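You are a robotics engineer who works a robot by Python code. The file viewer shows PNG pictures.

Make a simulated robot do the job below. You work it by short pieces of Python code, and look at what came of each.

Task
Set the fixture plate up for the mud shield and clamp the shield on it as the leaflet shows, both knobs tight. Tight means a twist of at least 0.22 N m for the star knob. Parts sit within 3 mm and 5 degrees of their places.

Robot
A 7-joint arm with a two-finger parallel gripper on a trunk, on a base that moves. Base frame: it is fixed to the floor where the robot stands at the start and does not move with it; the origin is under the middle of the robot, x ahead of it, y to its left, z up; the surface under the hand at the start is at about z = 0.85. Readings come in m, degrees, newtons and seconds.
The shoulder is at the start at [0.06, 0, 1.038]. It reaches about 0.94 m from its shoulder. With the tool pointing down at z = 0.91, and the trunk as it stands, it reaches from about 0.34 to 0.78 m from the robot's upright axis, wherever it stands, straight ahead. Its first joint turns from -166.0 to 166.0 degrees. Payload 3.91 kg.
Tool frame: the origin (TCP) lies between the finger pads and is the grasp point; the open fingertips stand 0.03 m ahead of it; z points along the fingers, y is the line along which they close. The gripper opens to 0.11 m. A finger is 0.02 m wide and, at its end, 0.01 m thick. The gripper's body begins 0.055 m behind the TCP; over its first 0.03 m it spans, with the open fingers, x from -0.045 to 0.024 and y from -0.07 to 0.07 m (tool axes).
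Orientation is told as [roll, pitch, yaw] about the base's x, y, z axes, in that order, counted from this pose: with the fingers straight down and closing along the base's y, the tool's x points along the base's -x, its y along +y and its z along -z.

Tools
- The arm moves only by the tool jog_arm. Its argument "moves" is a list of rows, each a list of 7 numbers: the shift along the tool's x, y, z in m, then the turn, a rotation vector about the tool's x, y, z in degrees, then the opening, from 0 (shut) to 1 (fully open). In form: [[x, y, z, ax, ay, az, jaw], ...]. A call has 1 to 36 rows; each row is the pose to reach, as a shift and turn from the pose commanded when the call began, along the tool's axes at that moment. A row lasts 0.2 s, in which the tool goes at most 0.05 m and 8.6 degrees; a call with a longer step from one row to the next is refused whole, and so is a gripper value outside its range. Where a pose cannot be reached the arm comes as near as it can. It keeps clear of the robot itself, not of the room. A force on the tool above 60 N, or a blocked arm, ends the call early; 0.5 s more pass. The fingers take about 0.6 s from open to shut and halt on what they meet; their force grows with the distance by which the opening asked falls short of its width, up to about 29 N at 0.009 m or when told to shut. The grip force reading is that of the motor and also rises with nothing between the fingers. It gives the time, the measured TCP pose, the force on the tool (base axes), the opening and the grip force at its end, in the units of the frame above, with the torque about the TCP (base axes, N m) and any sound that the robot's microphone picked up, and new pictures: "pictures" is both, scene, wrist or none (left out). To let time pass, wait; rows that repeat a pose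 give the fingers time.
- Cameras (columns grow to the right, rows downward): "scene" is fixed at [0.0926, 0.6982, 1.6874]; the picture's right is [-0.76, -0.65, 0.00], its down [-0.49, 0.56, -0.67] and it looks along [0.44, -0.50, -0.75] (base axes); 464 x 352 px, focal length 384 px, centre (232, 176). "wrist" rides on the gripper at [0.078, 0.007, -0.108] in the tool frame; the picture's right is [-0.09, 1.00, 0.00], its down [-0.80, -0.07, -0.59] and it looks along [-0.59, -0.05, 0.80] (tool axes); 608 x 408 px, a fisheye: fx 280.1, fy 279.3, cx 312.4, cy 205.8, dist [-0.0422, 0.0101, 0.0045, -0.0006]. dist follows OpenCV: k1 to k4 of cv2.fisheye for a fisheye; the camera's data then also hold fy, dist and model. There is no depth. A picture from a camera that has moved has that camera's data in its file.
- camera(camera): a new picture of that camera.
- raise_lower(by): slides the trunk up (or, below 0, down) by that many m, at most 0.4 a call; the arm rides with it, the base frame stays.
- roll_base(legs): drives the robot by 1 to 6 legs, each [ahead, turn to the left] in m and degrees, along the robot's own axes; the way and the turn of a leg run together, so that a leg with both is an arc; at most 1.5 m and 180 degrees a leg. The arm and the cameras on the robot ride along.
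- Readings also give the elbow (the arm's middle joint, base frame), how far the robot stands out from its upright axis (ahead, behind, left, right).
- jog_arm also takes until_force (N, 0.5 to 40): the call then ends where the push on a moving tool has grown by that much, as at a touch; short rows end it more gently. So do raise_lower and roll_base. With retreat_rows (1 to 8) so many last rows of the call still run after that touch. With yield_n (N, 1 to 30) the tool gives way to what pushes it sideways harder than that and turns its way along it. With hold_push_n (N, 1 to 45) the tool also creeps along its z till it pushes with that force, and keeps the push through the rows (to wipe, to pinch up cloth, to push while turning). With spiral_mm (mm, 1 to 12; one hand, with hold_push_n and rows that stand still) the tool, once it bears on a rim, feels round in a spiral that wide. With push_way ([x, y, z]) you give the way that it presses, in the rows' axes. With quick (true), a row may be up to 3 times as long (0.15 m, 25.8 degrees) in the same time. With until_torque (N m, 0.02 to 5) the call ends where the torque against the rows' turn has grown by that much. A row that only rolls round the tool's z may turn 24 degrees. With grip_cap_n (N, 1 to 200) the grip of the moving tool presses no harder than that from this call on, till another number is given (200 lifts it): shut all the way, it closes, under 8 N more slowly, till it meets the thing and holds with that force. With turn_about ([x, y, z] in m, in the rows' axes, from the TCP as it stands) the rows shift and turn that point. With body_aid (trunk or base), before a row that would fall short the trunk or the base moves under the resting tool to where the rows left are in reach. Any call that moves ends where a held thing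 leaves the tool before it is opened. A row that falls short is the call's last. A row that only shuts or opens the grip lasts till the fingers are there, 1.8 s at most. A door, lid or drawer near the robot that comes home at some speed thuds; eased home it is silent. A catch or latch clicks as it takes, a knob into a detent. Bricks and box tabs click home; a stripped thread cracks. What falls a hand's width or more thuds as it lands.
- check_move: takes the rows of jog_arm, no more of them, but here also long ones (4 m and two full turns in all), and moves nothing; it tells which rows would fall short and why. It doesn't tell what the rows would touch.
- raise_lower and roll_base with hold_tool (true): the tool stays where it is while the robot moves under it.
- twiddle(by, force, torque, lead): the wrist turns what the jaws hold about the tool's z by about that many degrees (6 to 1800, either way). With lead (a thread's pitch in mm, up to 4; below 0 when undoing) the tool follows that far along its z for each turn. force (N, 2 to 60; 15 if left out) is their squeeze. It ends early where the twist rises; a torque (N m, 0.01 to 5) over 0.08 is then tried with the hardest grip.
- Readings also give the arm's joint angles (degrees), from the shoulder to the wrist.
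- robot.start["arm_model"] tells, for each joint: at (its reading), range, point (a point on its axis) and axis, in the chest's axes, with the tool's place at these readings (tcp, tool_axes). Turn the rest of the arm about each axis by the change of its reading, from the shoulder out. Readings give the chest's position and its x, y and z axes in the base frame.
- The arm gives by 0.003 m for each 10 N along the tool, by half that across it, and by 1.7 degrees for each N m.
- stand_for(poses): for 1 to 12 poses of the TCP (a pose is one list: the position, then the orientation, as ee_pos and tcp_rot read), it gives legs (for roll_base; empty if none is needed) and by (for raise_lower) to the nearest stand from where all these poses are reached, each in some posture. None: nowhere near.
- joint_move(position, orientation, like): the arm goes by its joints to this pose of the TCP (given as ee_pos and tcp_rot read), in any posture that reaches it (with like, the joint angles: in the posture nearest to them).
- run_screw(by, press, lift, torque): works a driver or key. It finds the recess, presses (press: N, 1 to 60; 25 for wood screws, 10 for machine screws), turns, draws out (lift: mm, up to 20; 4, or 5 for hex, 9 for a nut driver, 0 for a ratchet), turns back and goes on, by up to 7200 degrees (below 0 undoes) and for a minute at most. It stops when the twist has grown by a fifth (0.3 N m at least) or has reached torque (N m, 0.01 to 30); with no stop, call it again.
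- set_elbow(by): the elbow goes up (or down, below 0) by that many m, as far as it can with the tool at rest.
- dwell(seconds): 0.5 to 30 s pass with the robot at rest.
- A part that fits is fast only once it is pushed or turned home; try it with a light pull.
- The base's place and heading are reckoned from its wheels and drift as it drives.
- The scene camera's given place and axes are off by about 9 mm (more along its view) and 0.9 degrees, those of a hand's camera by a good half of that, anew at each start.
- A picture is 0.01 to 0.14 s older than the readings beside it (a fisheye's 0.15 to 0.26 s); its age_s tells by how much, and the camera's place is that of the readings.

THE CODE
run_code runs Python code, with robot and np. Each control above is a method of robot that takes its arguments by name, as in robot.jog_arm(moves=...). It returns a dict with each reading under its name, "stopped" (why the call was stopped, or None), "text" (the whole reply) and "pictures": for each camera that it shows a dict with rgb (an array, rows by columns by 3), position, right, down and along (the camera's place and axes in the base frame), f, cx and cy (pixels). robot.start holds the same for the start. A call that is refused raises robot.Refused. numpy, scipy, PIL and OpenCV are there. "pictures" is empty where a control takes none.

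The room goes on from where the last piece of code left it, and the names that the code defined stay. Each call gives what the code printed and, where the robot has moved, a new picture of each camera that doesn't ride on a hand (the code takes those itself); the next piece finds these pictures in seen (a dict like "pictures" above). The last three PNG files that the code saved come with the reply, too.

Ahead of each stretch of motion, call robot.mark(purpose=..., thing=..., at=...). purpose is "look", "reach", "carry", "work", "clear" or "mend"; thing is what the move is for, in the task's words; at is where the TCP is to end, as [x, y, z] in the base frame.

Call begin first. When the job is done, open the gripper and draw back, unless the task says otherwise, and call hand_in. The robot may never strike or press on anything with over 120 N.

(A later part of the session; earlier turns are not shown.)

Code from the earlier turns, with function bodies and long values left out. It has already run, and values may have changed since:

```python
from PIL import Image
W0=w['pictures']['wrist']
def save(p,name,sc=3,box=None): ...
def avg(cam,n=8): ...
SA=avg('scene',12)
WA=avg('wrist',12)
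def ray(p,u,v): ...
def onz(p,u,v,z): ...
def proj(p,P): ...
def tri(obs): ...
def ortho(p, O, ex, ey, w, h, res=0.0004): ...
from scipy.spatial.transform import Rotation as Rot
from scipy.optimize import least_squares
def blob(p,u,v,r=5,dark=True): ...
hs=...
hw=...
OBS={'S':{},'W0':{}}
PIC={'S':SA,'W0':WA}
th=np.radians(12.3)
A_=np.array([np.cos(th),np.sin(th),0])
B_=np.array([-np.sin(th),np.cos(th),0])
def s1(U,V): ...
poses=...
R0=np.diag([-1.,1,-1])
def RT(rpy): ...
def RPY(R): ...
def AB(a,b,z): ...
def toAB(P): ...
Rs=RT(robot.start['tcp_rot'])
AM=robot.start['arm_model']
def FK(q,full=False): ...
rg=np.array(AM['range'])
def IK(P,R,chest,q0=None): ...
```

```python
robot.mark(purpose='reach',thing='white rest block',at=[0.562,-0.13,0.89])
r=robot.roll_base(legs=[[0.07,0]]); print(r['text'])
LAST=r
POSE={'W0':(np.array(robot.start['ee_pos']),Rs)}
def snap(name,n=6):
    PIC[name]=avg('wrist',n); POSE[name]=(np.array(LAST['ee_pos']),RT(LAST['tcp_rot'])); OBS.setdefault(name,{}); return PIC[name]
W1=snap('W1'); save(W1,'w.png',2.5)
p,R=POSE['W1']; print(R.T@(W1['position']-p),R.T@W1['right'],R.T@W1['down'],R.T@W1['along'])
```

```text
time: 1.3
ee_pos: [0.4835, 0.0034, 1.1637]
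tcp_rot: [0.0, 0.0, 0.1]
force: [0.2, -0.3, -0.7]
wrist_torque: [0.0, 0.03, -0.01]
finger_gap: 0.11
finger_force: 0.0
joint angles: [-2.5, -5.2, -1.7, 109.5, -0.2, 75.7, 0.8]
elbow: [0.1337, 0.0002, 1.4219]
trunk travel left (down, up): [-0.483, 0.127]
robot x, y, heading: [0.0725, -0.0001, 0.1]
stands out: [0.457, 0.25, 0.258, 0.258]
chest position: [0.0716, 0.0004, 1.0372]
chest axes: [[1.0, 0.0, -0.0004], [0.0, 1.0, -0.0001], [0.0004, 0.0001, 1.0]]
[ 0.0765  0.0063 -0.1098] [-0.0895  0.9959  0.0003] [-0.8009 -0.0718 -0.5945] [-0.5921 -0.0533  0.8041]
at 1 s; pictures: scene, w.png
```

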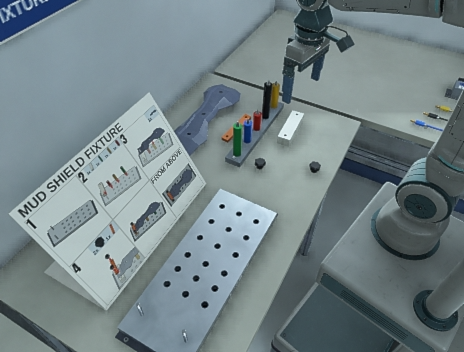

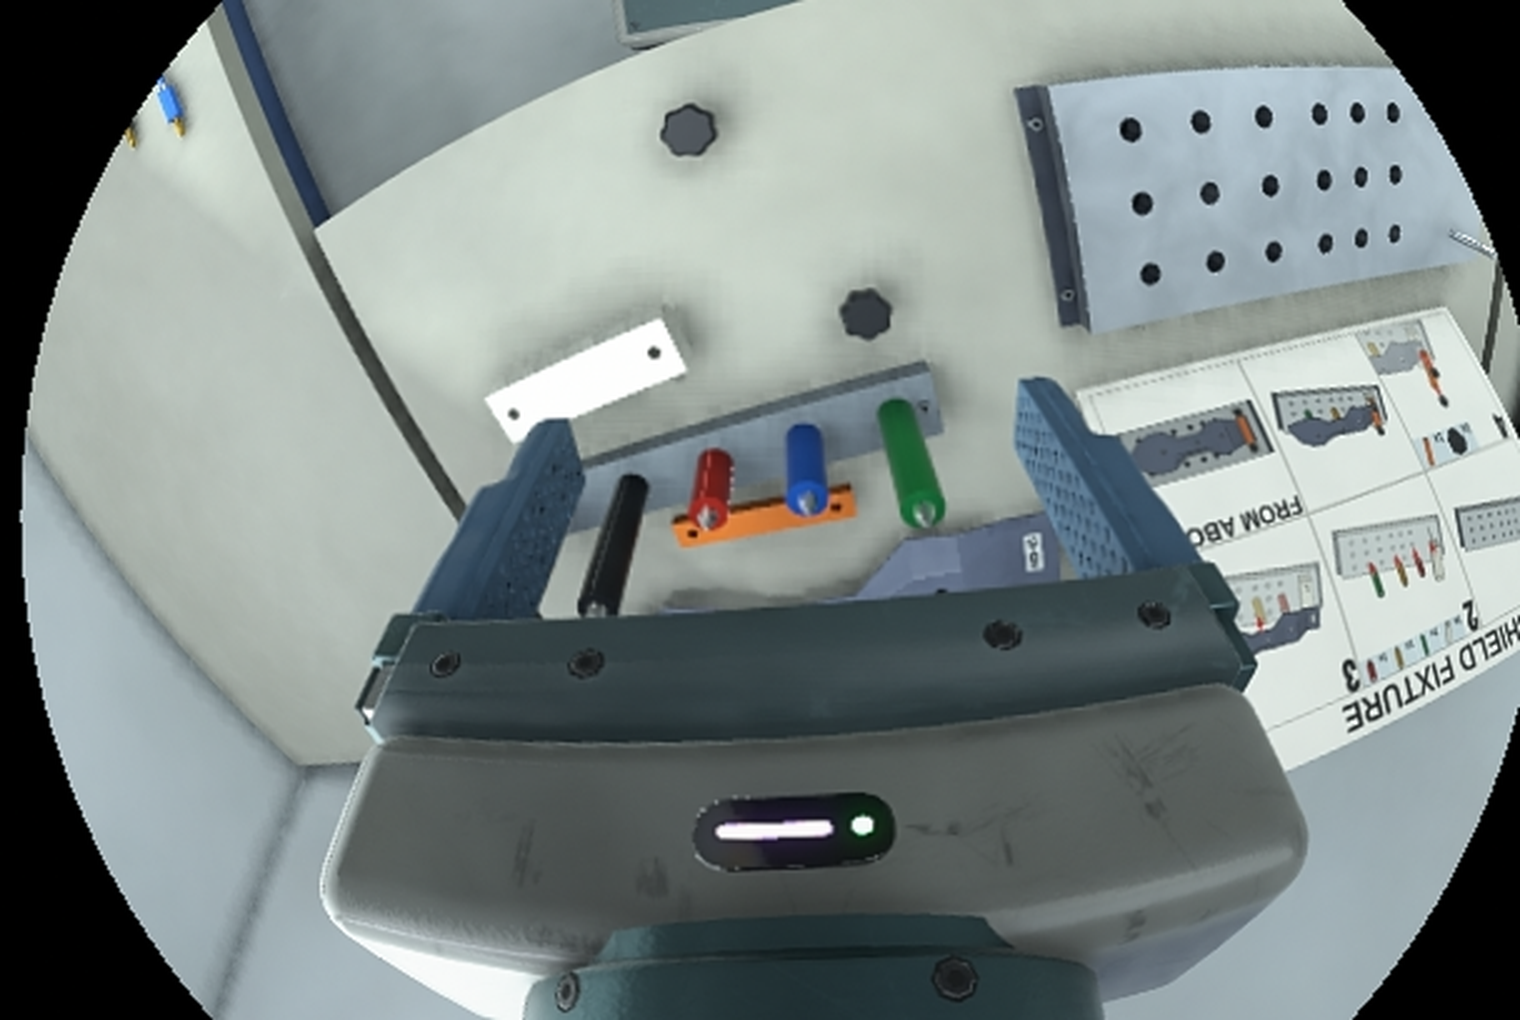

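```python
print(W1['position'],W1['right'],W1['down'],W1['along'])
hw1=[[(1393,112),(1357,112),(1319,113),(1264,116),(1200,121),(1130,129)],[(1395,174),(1361,176),(1324,180),(1270,185),(1209,193),(1141,203)],[(1394,233),(1361,238),(1326,243),(1273,251),(1215,261),(1150,273)]]
def add(n,k,U,V,sc=2.5,r=5,dark=True):
    uv=np.array([(U+.5)/sc-.5,(V+.5)/sc-.5])
    OBS[n][k]=blob(PIC[n],*uv,r,dark) if r else uv
for i in range(3):
    for j in range(6): add('W1',f'h{i}{j}',*hw1[i][j],r=6)
add('W1','wh1',654,352,r=4);add('W1','wh2',513,414,r=4);add('W0','wh1',673,446,r=4)
add('W1','or1',836,507,r=3);add('W1','or2',692,533,r=3);add('W0','or1',841,576,r=3)
for k,U,V in [('wh1',962,521),('wh2',1056,355),('or1',496,529),('or2',648,376),('sh1',192,512),('sh2',308,351),('sh3',447,175)]: OBS['S'][k]=blob(SA,*s1(U,V),2.2 if k[0]!='s' else 3)
add('W1','kA',688,130,r=14);add('W1','kB',866,313,r=14);add('W0','kA',704,238,r=14);add('W0','kB',870,409,r=14)
OBS['S']['kA']=np.array(s1(1200,772));OBS['S']['kB']=np.array(s1(763,741))
XT0=np.array([0.0765,0.0065,-0.1085]); 
XR0=np.array([W1['right'],W1['down'],W1['along']]).T; XR0=Rot.from_matrix(R0.T@XR0).as_matrix()
def campic(base,pos,Rc):
    p=dict(base); p['position']=pos; p['right'],p['down'],p['along']=Rc.T; return p
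SR0=Rot.from_matrix(np.array([SA['right'],SA['down'],SA['along']]).T).as_matrix()
def platept(pl,k):
    i,j=int(k[1]),int(k[2]); a=np.array([np.cos(pl[3]),np.sin(pl[3]),0]); b=np.array([-a[1],a[0],0])
    off=[2*pl[5],pl[5],0,-pl[6],-2*pl[6],-3*pl[6]][j]
    return pl[:3]+a*(i-1)*pl[4]+b*off
PL=np.r_[AB(0.515,0.29,0.87),th,0.05,0.0425,0.055]
SIG={}
def BA(verbose=True):
    global PL,XT,XR,CAM,LM,TP
    names=[n for n in POSE if len(OBS[n])>0]
    cnt={}
    for n in ['S']+names:
        for k in OBS[n]:
            if k[0]!='h': cnt[k]=cnt.get(k,0)+1
    ks=[k for k in cnt if cnt[k]>1]
    L0=[tri([(PIC[n],*OBS[n][k]) for n in ['S']+names if k in OBS[n]])[0] for k in ks]
    x0=np.r_[PL,np.zeros(12),np.zeros(6*len(names)),np.ravel(L0)]
    def un(x):
        pl=x[:7]; xt=XT0+x[7:10]; xr=Rot.from_rotvec(x[10:13]).as_matrix()@XR0
        cam={'S':campic(SA,SA['position']+x[13:16],Rot.from_rotvec(x[16:19]).as_matrix()@SR0)}; tp={}
        for i,n in enumerate(names):
            d=x[19+6*i:25+6*i]; p=POSE[n][0]+d[:3]; R=Rot.from_rotvec(d[3:]).as_matrix()@POSE[n][1]
            cam[n]=campic(PIC[n],p+R@xt,R@xr); tp[n]=(p,R)
        lm=dict(zip(ks,x[19+6*len(names):].reshape(-1,3)))
        for i in range(3):
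            for j in range(6): lm[f'h{i}{j}']=platept(pl,f'h{i}{j}')
        return pl,xt,xr,cam,lm,tp
    def f(x):
        pl,xt,xr,cam,lm,tp=un(x); res=[x[7:10]/0.004,x[10:13]/0.008,x[13:16]/0.009,x[16:19]/0.015]
        for i,n in enumerate(names):
            d=x[19+6*i:25+6*i]; s=SIG.get(n,1); res+= [d[:3]/0.0007/s,d[3:]/0.002/s]
        for n in cam:
            kk=[k for k in OBS[n] if k in lm]
            if kk:
                e=proj(cam[n],np.array([lm[k] for k in kk]))-np.array([OBS[n][k] for k in kk])
                res.append((e/np.array([0.2 if k[0]=='h' else (0.8 if k[0] in 'kt' else 0.35) for k in kk])[:,None]).ravel())
        return np.concatenate(res)
    s=least_squares(f,x0,x_scale=0.001,loss='soft_l1',f_scale=2)
    PL,XT,XR,CAM,LM,TP=un(s.x); sd=np.sqrt(np.diag(np.linalg.inv(s.jac.T@s.jac)))
    if verbose:
        print('cost',s.cost,len(s.fun)); print('plate',PL,np.degrees(PL[3]),'sd',sd[:4]); print('XT',XT,sd[7:10],'dR',np.degrees(s.x[10:13]),np.degrees(sd[10:13])); print('scene',s.x[13:16],np.degrees(s.x[16:19]))
        for n in CAM:
            e={k:np.linalg.norm(proj(CAM[n],LM[k])-OBS[n][k]) for k in OBS[n] if k in LM}
            if e: print(n,'rms %.2f'%np.sqrt(np.mean(np.square(list(e.values())))),{k:round(v,1) for k,v in e.items() if v>0.8}, '' if n=='S' else (np.round((TP[n][0]-POSE[n][0])*1000,1),np.round(RPY(TP[n][1]),2)))
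        for k in ks: print(k,LM[k],toAB(LM[k]))
SIG['W0']=2
BA()
TC=campic(W1,XT,XR)
def onplane(p,u,v,P0,n):
    d=ray(p,u,v); n=np.asarray(n,float); return p['position']+d*((np.asarray(P0)-p['position'])@n)/(d@n)
for U,V in [(322,880),(1305,840),(372,742),(1240,690),(358,700),(1255,665),(400,622),(1215,565)]: print(onplane(TC,U/2.5,V/2.5,[0.02,0,0],[1,0,0]))
for U,V,y in [(566,420,-.055),(585,480,-.055),(1020,381,.055),(1015,447,.055)]: print(onplane(TC,U/2.5,V/2.5,[0,y,0],[0,1,0]))
```

```text
[0.407  0.0096 1.2735] [ 0.0878  0.9961 -0.0003] [ 0.801  -0.0704  0.5945] [ 0.5922 -0.0523 -0.8041]
cost 7.529624809297243 164
plate [0.4478 0.404  0.8501 0.2235 0.0514 0.0436 0.0565] 12.807759752382928 sd [0.0048 0.005  0.0068 0.0066]
XT [ 0.0776  0.0056 -0.1091] [0.0039 0.0039 0.0038] dR [-0.0449 -0.0611  0.1203] [0.1631 0.1879 0.3742]
scene [ 0.0059  0.0049 -0.0029] [0.143  0.3476 0.7866]
S rms 0.09 {} 
W0 rms 0.10 {} (array([ 0.1, -1.3, -0.8]), array([-0.05,  0.02,  0.07]))
W1 rms 0.09 {} (array([-0.1,  0.3,  0.2]), array([ 0.02, -0.01,  0.1 ]))
wh1 [ 0.5751 -0.0894  0.855 ] [ 0.5429 -0.2099  0.855 ]
wh2 [ 0.6088 -0.2012  0.8529] [ 0.5519 -0.3263  0.8529]
or1 [0.7237 0.0228 0.8369] [ 0.7119 -0.1318  0.8369]
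or2 [ 0.7394 -0.0914  0.837 ] [ 0.703  -0.2468  0.837 ]
kA [ 0.4332 -0.0478  0.8437] [ 0.4131 -0.139   0.8437]
kB [0.5643 0.0498 0.8453] [ 0.5619 -0.0716  0.8453]
[ 0.02   -0.0477 -0.0894]
[ 0.02    0.0512 -0.0902]
[ 0.02   -0.048  -0.0702]
[ 0.02    0.0517 -0.0701]
[ 0.02   -0.0533 -0.0639]
[ 0.02    0.0556 -0.0671]
[ 0.02   -0.0525 -0.0496]
[ 0.02    0.0585 -0.0494]
[ 0.0022 -0.055   0.0394]
[-0.017  -0.055   0.0409]
[0.0067 0.055  0.0325]
[-0.011   0.055   0.0317]
at 1 s; pictures: none, as the robot has not moved
```

```python
from scipy.spatial.transform import Slerp
CMD=[np.array([0.4834,0.0037,1.1648]),RT([0,0,0.05]),1.0]
LOG=[]
def plan(wps,v=0.045,w=7.8,blend=0.04,hold=0,ramp=2.0):
    # wps: (pos, R or None, jaw or None)
    P=[CMD[0]];Rr=[CMD[1]];J=[CMD[2]]
    for p,R,j in wps: P.append(np.array(p,float)); Rr.append(Rr[-1] if R is None else R); J.append(J[-1] if j is None else j)
    X=np.array([np.r_[P[i],np.degrees(Rot.from_matrix(CMD[1].T@Rr[i]).as_rotvec()),J[i]] for i in range(len(P))])
    pts=[X[0]]
    for i in range(1,len(X)-1):
        l0=np.linalg.norm(X[i,:3]-X[i-1,:3]); l1=np.linalg.norm(X[i+1,:3]-X[i,:3])
        a=X[i]+(X[i-1]-X[i])*min(0.5,blend/max(l0,1e-6)); b=X[i]+(X[i+1]-X[i])*min(0.5,blend/max(l1,1e-6))
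        for t in np.linspace(0,1,12): pts.append((1-t)**2*a+2*t*(1-t)*X[i]+t*t*b)
    pts.append(X[-1]); pts=np.array(pts); d=np.diff(pts,axis=0)
    s=np.r_[0,np.cumsum(np.maximum(np.linalg.norm(d[:,:3],axis=1)/v,np.linalg.norm(d[:,3:6],axis=1)/w)+1e-9)]
    n=1
    while True:
        k=np.arange(n)+0.5; sp=np.minimum(1,np.minimum(k,n-k)/ramp+0.1) if ramp else np.ones(n)
        if sp.sum()>=s[-1]-1e-6: break
        n+=1
    ss=np.cumsum(sp)/sp.sum()*s[-1]
    Y=np.array([np.interp(ss,s,pts[:,c]) for c in range(7)]).T
    rows=[list(map(float,np.r_[CMD[1].T@(y[:3]-CMD[0]),y[3:6],np.clip(y[6],0,1)])) for y in Y]
    return rows+[rows[-1]]*hold,[P[-1],Rr[-1],J[-1]]
CH=np.array([0.0716,0.0,1.038])
def report(r):
    q=r['joint angles']; p,R=FK(q); ch=CH+[0,0,-0.483-r['trunk travel left (down, up)'][0]]
    print('t',r['time'],'stop:',r['stopped'],'| ee',r['ee_pos'],r['tcp_rot'],'| cmd',CMD[0],np.round(RPY(CMD[1]),2),'| fk',p+ch,np.round(RPY(R),2)); print('   F',r['force'],'T',r['wrist_torque'],'gap',r['finger_gap'],r['finger_force'],'q',q,r['trunk travel left (down, up)'])
    std=('time','ee_pos','tcp_rot','force:','wrist_torque','finger_','joint angles','elbow','trunk travel','robot x','stands out','chest ')
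    for l in r['text'].split('\n'):
        if not l.startswith(std): print('   >>',l)
def go(wps,v=0.045,w=7.8,blend=0.04,hold=0,ramp=2.0,**kw):
    global LAST
    rows,end=plan(wps,v,w,blend,hold,ramp)
    r=robot.jog_arm(moves=rows,**kw); LAST=r
    CMD[:]=end
    if r['stopped'] or 'hold_push_n' in kw or 'yield_n' in kw: CMD[0]=np.array(r['ee_pos'])
    LOG.append((list(CMD),{k:v for k,v in r.items() if k!='pictures'})); report(r); return r
def chk(wps,**kw): print(robot.check_move(moves=plan(wps,**kw)[0])['text'])
wp=[([0.585,-0.140,1.07],RT([0,0,-73.2]),0.62)]
chk(wp)
robot.mark(purpose='reach',thing='white rest block',at=[0.587,-0.141,0.875])
go(wp); W=snap('W2'); save(W,'w.png',2.5)
```

```text
every row is in reach
t 3.8 stop: None | ee [0.5856, -0.1417, 1.0712] [-0.1, 0.2, -73.4] | cmd [ 0.585 -0.14   1.07 ] [  0.    0.  -73.2] | fk [ 0.5856 -0.1407  1.0715] [ -0.02   0.15 -73.39]
   F [0.4, -0.4, -1.3] T [-0.02, 0.03, 0.0] gap 0.0696 0.0 q [6.4, 16.7, -13.3, 99.0, 4.3, 64.9, 52.4] [-0.483, 0.127]
   >> joints allow a turn about the tool's z of: [170.0, -240.0]
at 4 s; pictures: scene, w.png
```

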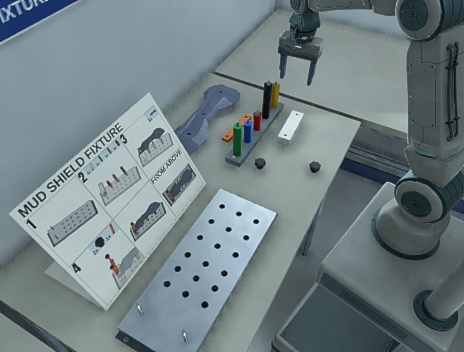

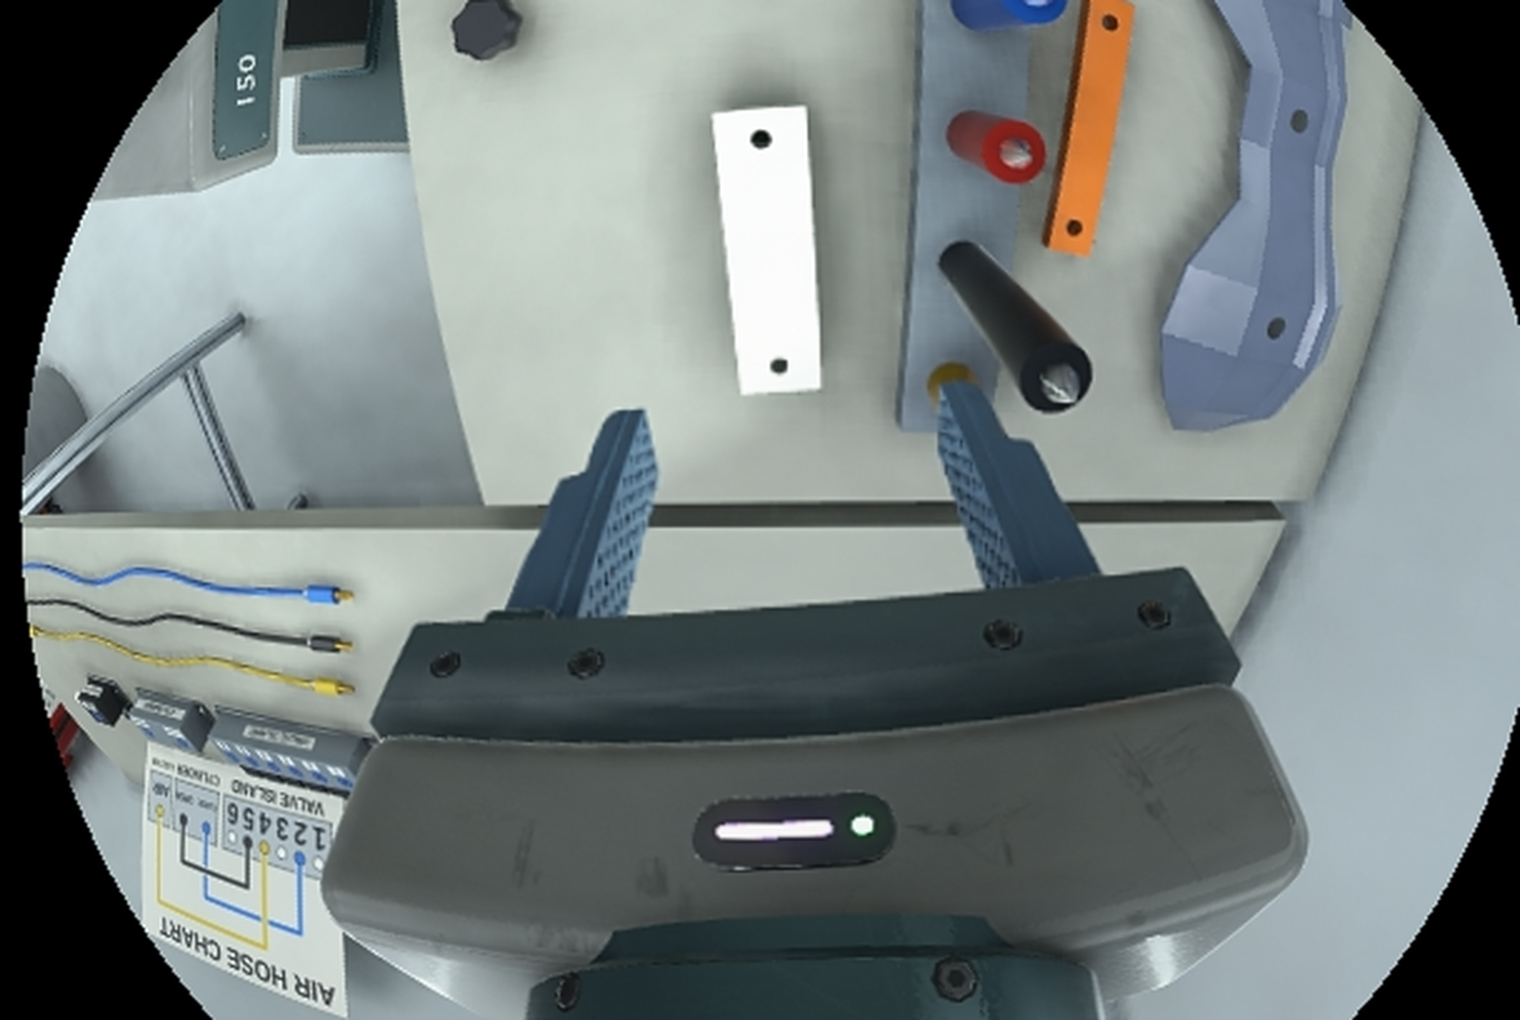

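```python
def estpose(r):
    p,R=FK(r['joint angles']); p=p+CH+[0,0,-0.483-r['trunk travel left (down, up)'][0]]
    Rm=Rot.from_matrix(np.array([R,RT(r['tcp_rot'])])).mean().as_matrix()
    return 0.65*p+0.35*np.array(r['ee_pos']),Rm
def snap(name,n=6):
    PIC[name]=avg('wrist',n); POSE[name]=estpose(LAST); OBS.setdefault(name,{}); PIC[name]['gap']=LAST['finger_gap']
    p,R=POSE[name]; W=PIC[name]; print(name,'camoff',R.T@(W['position']-p),np.degrees(Rot.from_matrix(R.T@np.array([W['right'],W['down'],W['along']]).T@XR0.T).as_rotvec())); return W
POSE['W2']=estpose(LAST)
for k,U,V,r in [('wh1',761,139,6),('wh2',779,366,6),('or1',1110,22,4),('or2',1074,228,4),('sh2',1298,120,6),('sh3',1275,327,6)]: add('W2',k,U,V,r=r)
BA()
def crops(lst,name='c.png',half=20,sc=10,cols=4):
    from PIL import ImageDraw
    n=len(lst); S=2*half*sc; out=Image.new('RGB',(S*min(n,cols),S*((n+cols-1)//cols)))
    for i,it in enumerate(lst):
        p,u,v=it[:3]; x0,y0=int(round(u))-half,int(round(v))-half
        im=Image.fromarray(np.asarray(p['rgb']).astype(np.uint8)).crop((x0,y0,x0+2*half,y0+2*half)).resize((S,S),Image.BICUBIC); d=ImageDraw.Draw(im)
        for x in range(x0,x0+2*half):
            if x%5==0: X=(x-x0+.5)*sc; d.line([X,0,X,6],fill='yellow'); (x%10==0) and d.text((X-8,7),str(x),fill='red')
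        for y in range(y0,y0+2*half):
            if y%5==0: Y=(y-y0+.5)*sc; d.line([0,Y,6,Y],fill='yellow'); (y%10==0) and d.text((8,Y-5),str(y),fill='red')
        if len(it)>3:
            for q in np.reshape(it[3],(-1,2)):
                X,Y=(q[0]-x0+.5)*sc,(q[1]-y0+.5)*sc; d.ellipse([X-1.5,Y-1.5,X+1.5,Y+1.5],fill='magenta')
        out.paste(im,(S*(i%cols),S*(i//cols)))
    out.save(name)
W2=PIC['W2']
FT=[(0.11,1,-1,(226.6,167.3)),(0.11,-1,-1,(233.7,192)),(0.11,1,1,(407.3,152)),(0.11,-1,1,(405.5,178.5)),(0.0696,1,-1,(257.5,163.5)),(0.0696,-1,-1,(263.3,190)),(0.0696,1,1,(375.8,154)),(0.0696,-1,1,(375.2,181))]
crops([(p,*np.mean([FT[i][3],FT[i+1][3]],0),[FT[i][3],FT[i+1][3]]) for p,i in [(WA,0),(WA,2),(W2,4),(W2,6)]])
TC=campic(W1,XT,XR)
for g,sx,sy,uv in FT: print(onplane(TC,*uv,[0,sy*g/2,0],[0,1,0]),onplane(TC,*uv,[0,0,0.03],[0,0,1]))
```

```text
cost 14.896918481838902 186
plate [0.4403 0.3997 0.8561 0.2196 0.0508 0.0433 0.056 ] 12.5820522136642 sd [0.0034 0.0042 0.0053 0.0062]
XT [ 0.0854  0.0047 -0.1095] [0.0017 0.002  0.0038] dR [-0.1495 -0.0171  0.2062] [0.1497 0.1719 0.3525]
scene [ 0.007   0.0029 -0.0053] [-0.0934  0.5839  0.4726]
S rms 0.16 {} 
W0 rms 0.11 {} (array([ 0.7, -1.2, -0.5]), array([-0.03, -0.01, -0.  ]))
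W1 rms 0.14 {} (array([-0.3,  0.1,  0.5]), array([ 0.03, -0.  , -0.01]))
W2 rms 0.21 {} (array([ 0. ,  0.1, -0.3]), array([ -0.07,   0.17, -73.26]))
wh1 [ 0.5625 -0.0875  0.8645] [ 0.531  -0.2054  0.8645]
wh2 [ 0.5928 -0.1952  0.8667] [ 0.5376 -0.317   0.8667]
or1 [0.7117 0.0216 0.8431] [ 0.7    -0.1306  0.8431]
or2 [ 0.725  -0.0915  0.8445] [ 0.6889 -0.2438  0.8445]
sh2 [0.8184 0.0173 0.8741] [ 0.8033 -0.1574  0.8741]
sh3 [ 0.8437 -0.0951  0.8864] [ 0.804  -0.2727  0.8864]
kA [ 0.4239 -0.0469  0.8518] [ 0.4042 -0.1362  0.8518]
kB [0.5536 0.0486 0.8525] [ 0.5513 -0.0704  0.8525]
[ 0.0113 -0.055   0.0379] [ 0.0153 -0.0518  0.03  ]
[-0.0074 -0.055   0.0382] [-0.0023 -0.0517  0.03  ]
[0.0131 0.055  0.0355] [0.0158 0.0531 0.03  ]
[-0.0049  0.055   0.0345] [-0.0021  0.0534  0.03  ]
[ 0.0117 -0.0348  0.0375] [ 0.0155 -0.0328  0.03  ]
[-0.0076 -0.0348  0.0376] [-0.0028 -0.0328  0.03  ]
[0.0143 0.0348 0.0324] [0.0155 0.0343 0.03  ]
[-0.0038  0.0348  0.032 ] [-0.0025  0.0344  0.03  ]
at 4 s; pictures: c.png
```

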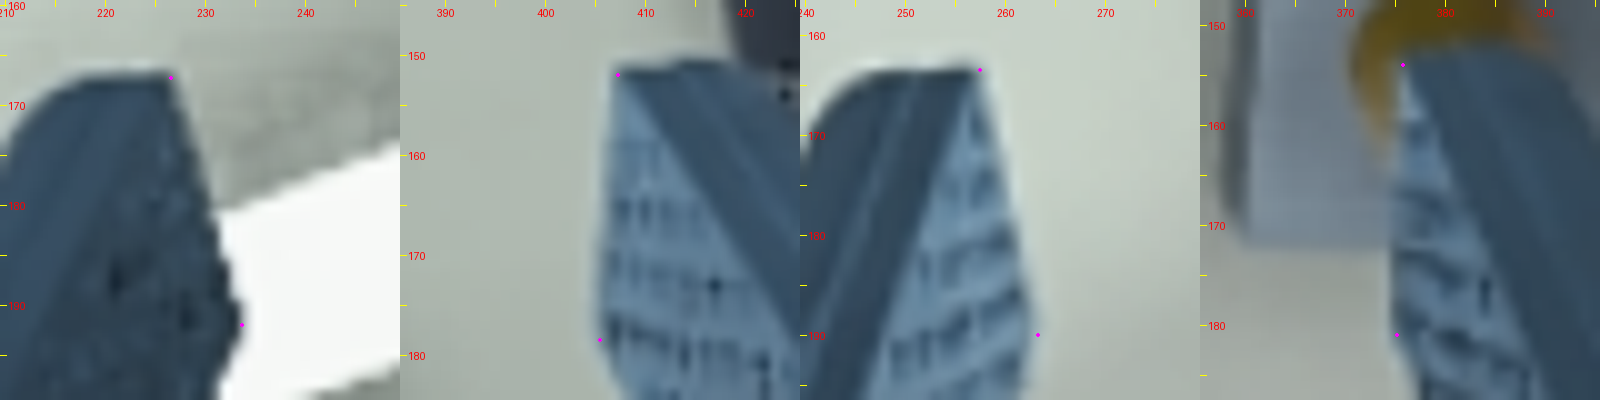

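```python
FT=[(0.11,1,-1,(226.7,166.7)),(0.11,-1,-1,(233.7,192.3)),(0.11,1,1,(406.9,151.5)),(0.11,-1,1,(404.9,177.5)),(0.0696,1,-1,(257.6,163.2)),(0.0696,-1,-1,(263.1,189.5)),(0.0696,1,1,(375.5,153.7)),(0.0696,-1,1,(374.7,180.3))]
LEVEL=[('wh1','wh2'),('or1','or2'),('kA','kB')]
def extra(pl,xt,xr,lm):
    tc=campic(W1,xt,xr); res=[]
    P=np.array([[sx*0.0092,sy*g/2,0.03] for g,sx,sy,uv in FT]); res.append(((proj(tc,P)-np.array([f[3] for f in FT]))/[0.7,1.2]).ravel())
    res.append([(lm[a][2]-lm[b][2])/0.0002 for a,b in LEVEL if a in lm and b in lm])
    res.append([(pl[4]-0.05)/0.0003,(pl[6]-0.055)/0.0003])
    return np.concatenate(res)
def BA(verbose=True):
    global PL,XT,XR,CAM,LM,TP,TC
    names=[n for n in POSE if len(OBS[n])>0]
    cnt={}
    for n in ['S']+names:
        for k in OBS[n]:
            if k[0]!='h': cnt[k]=cnt.get(k,0)+1
    ks=[k for k in cnt if cnt[k]>1]
    L0=[tri([(PIC[n],*OBS[n][k]) for n in ['S']+names if k in OBS[n]])[0] for k in ks]
    x0=np.r_[PL,np.zeros(12),np.zeros(6*len(names)),np.ravel(L0)]
    def un(x):
        pl=x[:7]; xt=XT0+x[7:10]; xr=Rot.from_rotvec(x[10:13]).as_matrix()@XR0
        cam={'S':campic(SA,SA['position']+x[13:16],Rot.from_rotvec(x[16:19]).as_matrix()@SR0)}; tp={}
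        for i,n in enumerate(names):
            d=x[19+6*i:25+6*i]; p=POSE[n][0]+d[:3]; R=Rot.from_rotvec(d[3:]).as_matrix()@POSE[n][1]
            cam[n]=campic(PIC[n],p+R@xt,R@xr); tp[n]=(p,R)
        lm=dict(zip(ks,x[19+6*len(names):].reshape(-1,3)))
        for i in range(3):
            for j in range(6): lm[f'h{i}{j}']=platept(pl,f'h{i}{j}')
        return pl,xt,xr,cam,lm,tp
    def f(x):
        pl,xt,xr,cam,lm,tp=un(x); res=[x[7:10]/0.005,x[10:13]/0.008,x[13:16]/0.009,x[16:19]/0.015,extra(pl,xt,xr,lm)]
        for i,n in enumerate(names):
            d=x[19+6*i:25+6*i]; s=SIG.get(n,1); res+= [d[:3]/0.0007/s,d[3:]/0.002/s]
        for n in cam:
            kk=[k for k in OBS[n] if k in lm]
            if kk:
                e=proj(cam[n],np.array([lm[k] for k in kk]))-np.array([OBS[n][k] for k in kk])
                res.append((e/np.array([0.2 if k[0]=='h' else (0.8 if k[0] in 'kt' else 0.35) for k in kk])[:,None]).ravel())
        return np.concatenate(res)
    s=least_squares(f,x0,x_scale=0.001,loss='soft_l1',f_scale=2)
    PL,XT,XR,CAM,LM,TP=un(s.x); sd=np.sqrt(np.diag(np.linalg.inv(s.jac.T@s.jac))); TC=campic(W1,XT,XR)
    if verbose:
        print('cost',s.cost,len(s.fun)); print('plate',PL,np.degrees(PL[3]),'sd',sd[:4]); print('XT',XT,sd[7:10],'dR',np.degrees(s.x[10:13]),np.degrees(sd[10:13])); print('scene',s.x[13:16],np.degrees(s.x[16:19]))
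        for n in CAM:
            e={k:np.linalg.norm(proj(CAM[n],LM[k])-OBS[n][k]) for k in OBS[n] if k in LM}
            if e: print(n,'rms %.2f'%np.sqrt(np.mean(np.square(list(e.values())))),{k:round(v,1) for k,v in e.items() if v>0.8}, '' if n=='S' else (np.round((TP[n][0]-POSE[n][0])*1000,1),np.round(RPY(TP[n][1]),2)))
        for k in ks: print(k,LM[k],toAB(LM[k]))
BA(); print(extra(PL,XT,XR,LM))
def w25(U,V): return ((U+.5)/2.5-.5,(V+.5)/2.5-.5)
z=LM['wh1'][2]
for U,V in [(712,113),(806,106),(821,387),(741,394)]: print('corner',onz(CAM['W2'],*w25(U,V),z))
print('red top',tri([(CAM['W2'],*w25(1014,152)),(CAM['S'],*s1(741,349)),(CAM['W1'],*w25(709,513))]))
print('black top',tri([(CAM['W2'],*w25(1056,376)),(CAM['S'],*s1(825,112))]))
print('green top',tri([(CAM['W1'],*w25(922,508)),(CAM['S'],*s1(581,447))]))
print('table corner',tri([(CAM['W2'],*w25(485,505)),(CAM['S'],1083/3-.3,367/3-.3),(CAM['W1'],*w25(314,232)),(CAM['W0'],*w25(339,315))]))
print('rack corner',tri([(CAM['S'],*s1(602,741)),(CAM['W1'],*w25(931,375))]))
print('block bottom', tri([(CAM['S'],*s1(992,607)),(CAM['W1'],*w25(669,305))]))
```

```text
cost 20.535672031816794 207
plate [0.445  0.3932 0.8678 0.2127 0.0501 0.0426 0.0552] 12.184145941513215 sd [0.0022 0.0017 0.0018 0.0045]
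XT [ 0.0823  0.0049 -0.1165] [0.0006 0.0006 0.0006] dR [-0.0705  0.0667  0.5656] [0.1323 0.1557 0.2514]
scene [ 0.0167 -0.0069 -0.0054] [-0.0098  0.4727  0.1114]
S rms 0.15 {} 
W0 rms 0.10 {} (array([ 1. , -1.3, -0.6]), array([-0.05, -0.09, -0.08]))
W1 rms 0.16 {} (array([-0.4, -0.3,  0.4]), array([ 0.  , -0.01, -0.07]))
W2 rms 0.21 {} (array([ 0.1,  0.7, -0.2]), array([ -0.05,   0.22, -73.21]))
wh1 [ 0.563  -0.0889  0.875 ] [ 0.5311 -0.2068  0.875 ]
wh2 [ 0.5927 -0.1966  0.875 ] [ 0.5372 -0.3184  0.875 ]
or1 [0.7109 0.0181 0.8544] [ 0.6984 -0.1338  0.8544]
or2 [ 0.724  -0.0939  0.8544] [ 0.6874 -0.246   0.8544]
sh2 [0.8161 0.0131 0.8849] [ 0.8002 -0.161   0.8849]
sh3 [ 0.8403 -0.098   0.8971] [ 0.8002 -0.2748  0.8971]
kA [ 0.4257 -0.0473  0.8633] [ 0.4059 -0.137   0.8633]
kB [0.5548 0.0462 0.8633] [ 0.5519 -0.0731  0.8633]
[-0.1649  0.5332 -0.0338 -0.2314  0.4461  0.3883  0.3156  0.4244  0.3873  0.3313  0.7035 -0.295  -0.8837 -0.0739 -0.4199 -0.1844 -0.0898 -0.0507 -0.0081
  0.4317  0.6242]
corner [ 0.5402 -0.0804  0.875 ]
corner [ 0.5792 -0.07    0.875 ]
corner [ 0.615  -0.2041  0.875 ]
corner [ 0.5768 -0.2156  0.875 ]
red top (array([ 0.6571, -0.0645,  0.9234]), [array([-0.3, -0.8]), array([-0.1,  0.1]), array([-0.7,  0.3])])
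black top (array([ 0.6716, -0.1293,  0.9913]), [array([0.4, 0. ]), array([0.1, 0.1])])
green top (array([0.6295, 0.0632, 0.9731]), [array([0. , 0.2]), array([0.1, 0.1])])
table corner (array([ 0.4283, -0.3351,  0.8466]), [array([0.7, 0.4]), array([-0.5, -0.6]), array([-0.1, -1.2]), array([ 0.1, -0.8])])
rack corner (array([0.5983, 0.0872, 0.8668]), [array([-0.4, -0.3]), array([-0.2, -0.8])])
block bottom (array([ 0.5391, -0.0787,  0.8516]), [array([-0.2, -0.1]), array([-0.2, -0.5])])
at 4 s; pictures: none, as the robot has not moved
```

```python
c=(LM['wh1']+LM['wh2'])/2; d=LM['wh2']-LM['wh1']; yaw=np.degrees(np.arctan2(d[1],d[0])); print(c,yaw)
robot.mark(purpose='reach',thing='white rest block',at=[c[0],c[1],0.884])
go([([c[0],c[1],0.98],RT([0,0,yaw]),0.56),([c[0],c[1],0.884],None,None)],v=0.035)
W=snap('W3'); save(W,'w.png',2.5)
```

```text
[ 0.5779 -0.1428  0.875 ] -74.57167418118955
t 5.7 stop: None | ee [0.5761, -0.1436, 0.8832] [-0.1, -0.2, -74.5] | cmd [ 0.5779 -0.1428  0.884 ] [  0.     0.   -74.57] | fk [ 0.5775 -0.1436  0.8839] [  0.03  -0.26 -74.5 ]
   F [-0.5, 0.2, 0.6] T [0.0, -0.01, 0.0] gap 0.0629 0.0 q [8.7, 31.2, -11.3, 112.2, 9.3, 37.3, 48.7] [-0.483, 0.127]
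   >> joints allow a turn about the tool's z of: [170.0, -280.0]
W3 camoff [ 0.0773  0.0087 -0.1086] [-0.0026  0.0239  0.0444]
at 6 s; pictures: scene, w.png
```

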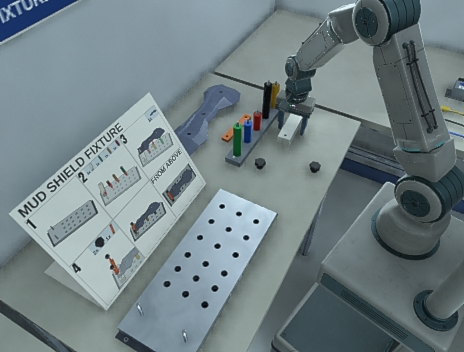

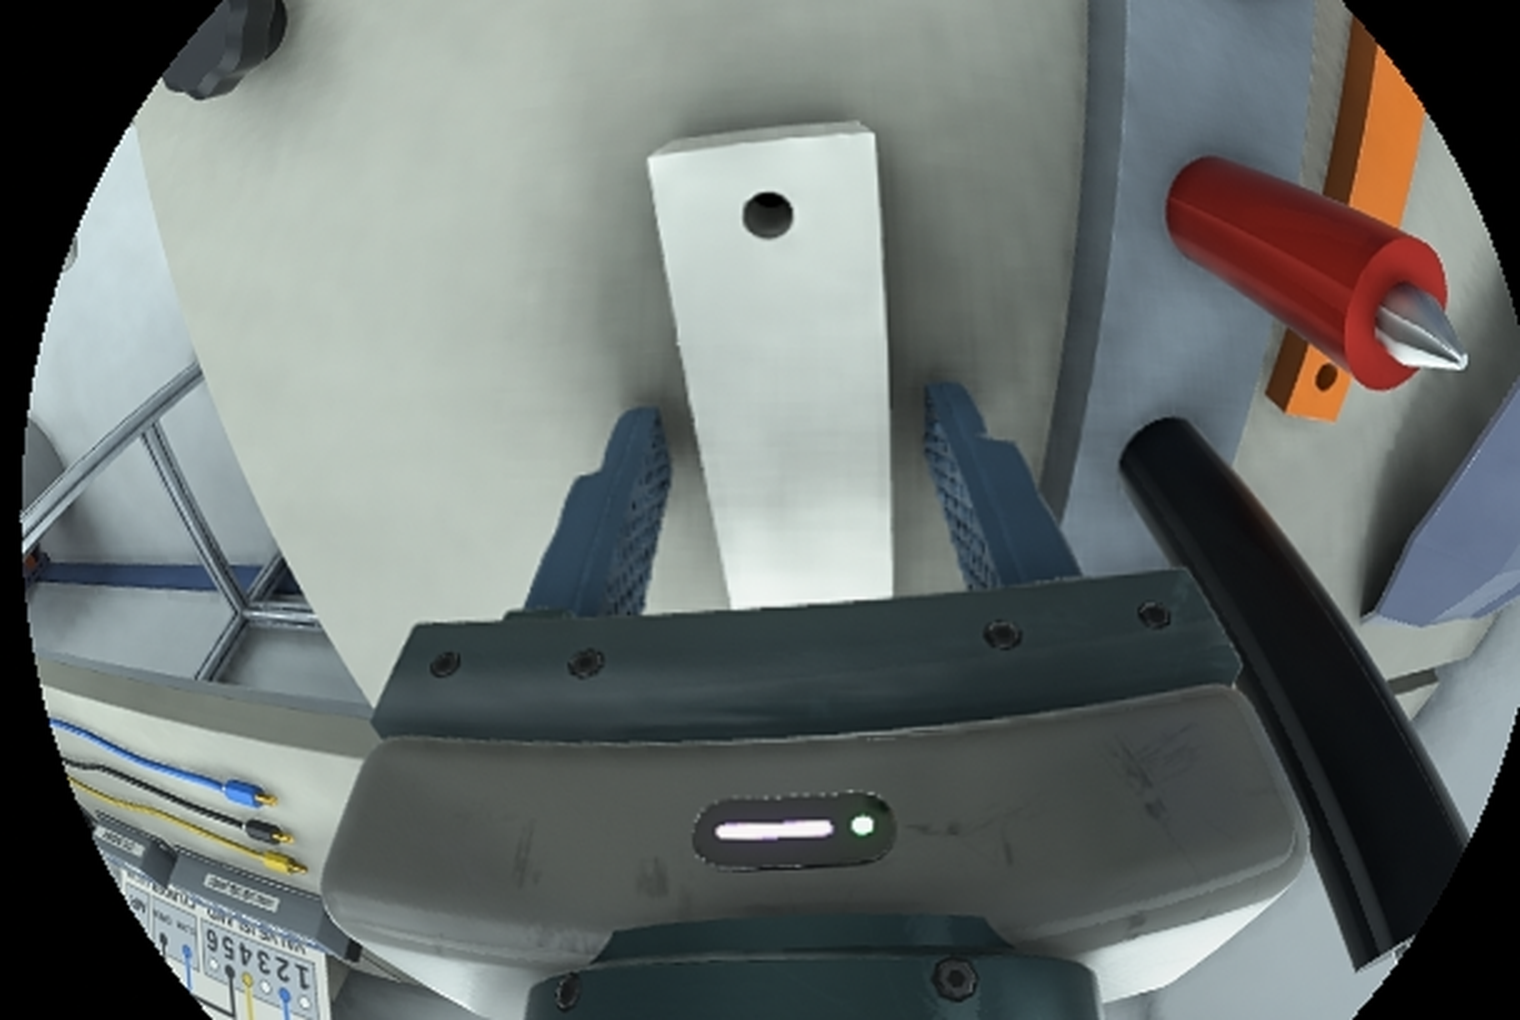

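```python
add('W3','wh1',768,215,r=13); add('W3','or2',1325,377,r=6)
def grip(j,**kw):
    global LAST
    r=robot.jog_arm(moves=[[0,0,0,0,0,0,j]],**kw); LAST=r; CMD[2]=j; report(r); return r
grip(0.0)
W=snap('W3g'); save(W,'wg.png',2)
robot.mark(purpose='carry',thing='white rest block',at=[0.409,0.559,0.905])
p0=CMD[0].copy()
go([(p0+[-0.003,0,0.10],None,None),(AB(0.515,0.0,1.01),RT([0,0,-45]),None),(AB(0.518,0.405,0.99),RT([0,0,12.2]),None)],blend=0.06,hold=1)
W=snap('W4'); save(W,'w.png',2.5)
```

```text
t 6.6 stop: None | ee [0.5765, -0.1432, 0.8833] [0.0, -0.2, -74.6] | cmd [ 0.5779 -0.1428  0.884 ] [  0.     0.   -74.57] | fk [ 0.5775 -0.1436  0.8839] [  0.03  -0.26 -74.6 ]
   F [0.0, -0.7, 0.5] T [-0.1, -0.05, 0.0] gap 0.0401 28.6 q [8.7, 31.2, -11.3, 112.2, 9.3, 37.3, 48.8] [-0.483, 0.127]
   >> mean force: [-0.25, 0.13, 0.4]
   >> joints allow a turn about the tool's z of: [170.0, -280.0]
W3g camoff [ 0.0775  0.009  -0.1086] [ 0.0327  0.0103 -0.0371]
t 11.1 stop: None | ee [0.4207, 0.5069, 0.9887] [-0.2, 0.0, 11.9] | cmd [0.4198 0.5061 0.99  ] [ 0.   0.  12.2] | fk [0.4206 0.507  0.9892] [-0.24  0.03 11.82]
   F [-0.4, -0.1, -2.2] T [0.03, -0.03, -0.03] gap 0.0401 28.9 q [-48.1, 37.7, 19.2, 80.9, -13.1, 63.8, 57.6] [-0.483, 0.127]
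   >> joints allow a turn about the tool's z of: [160.0, -260.0]
W4 camoff [ 0.0754  0.0072 -0.1088] [ 0.0346 -0.1715 -0.0536]
at 11 s; pictures: scene, wg.png, w.png
```

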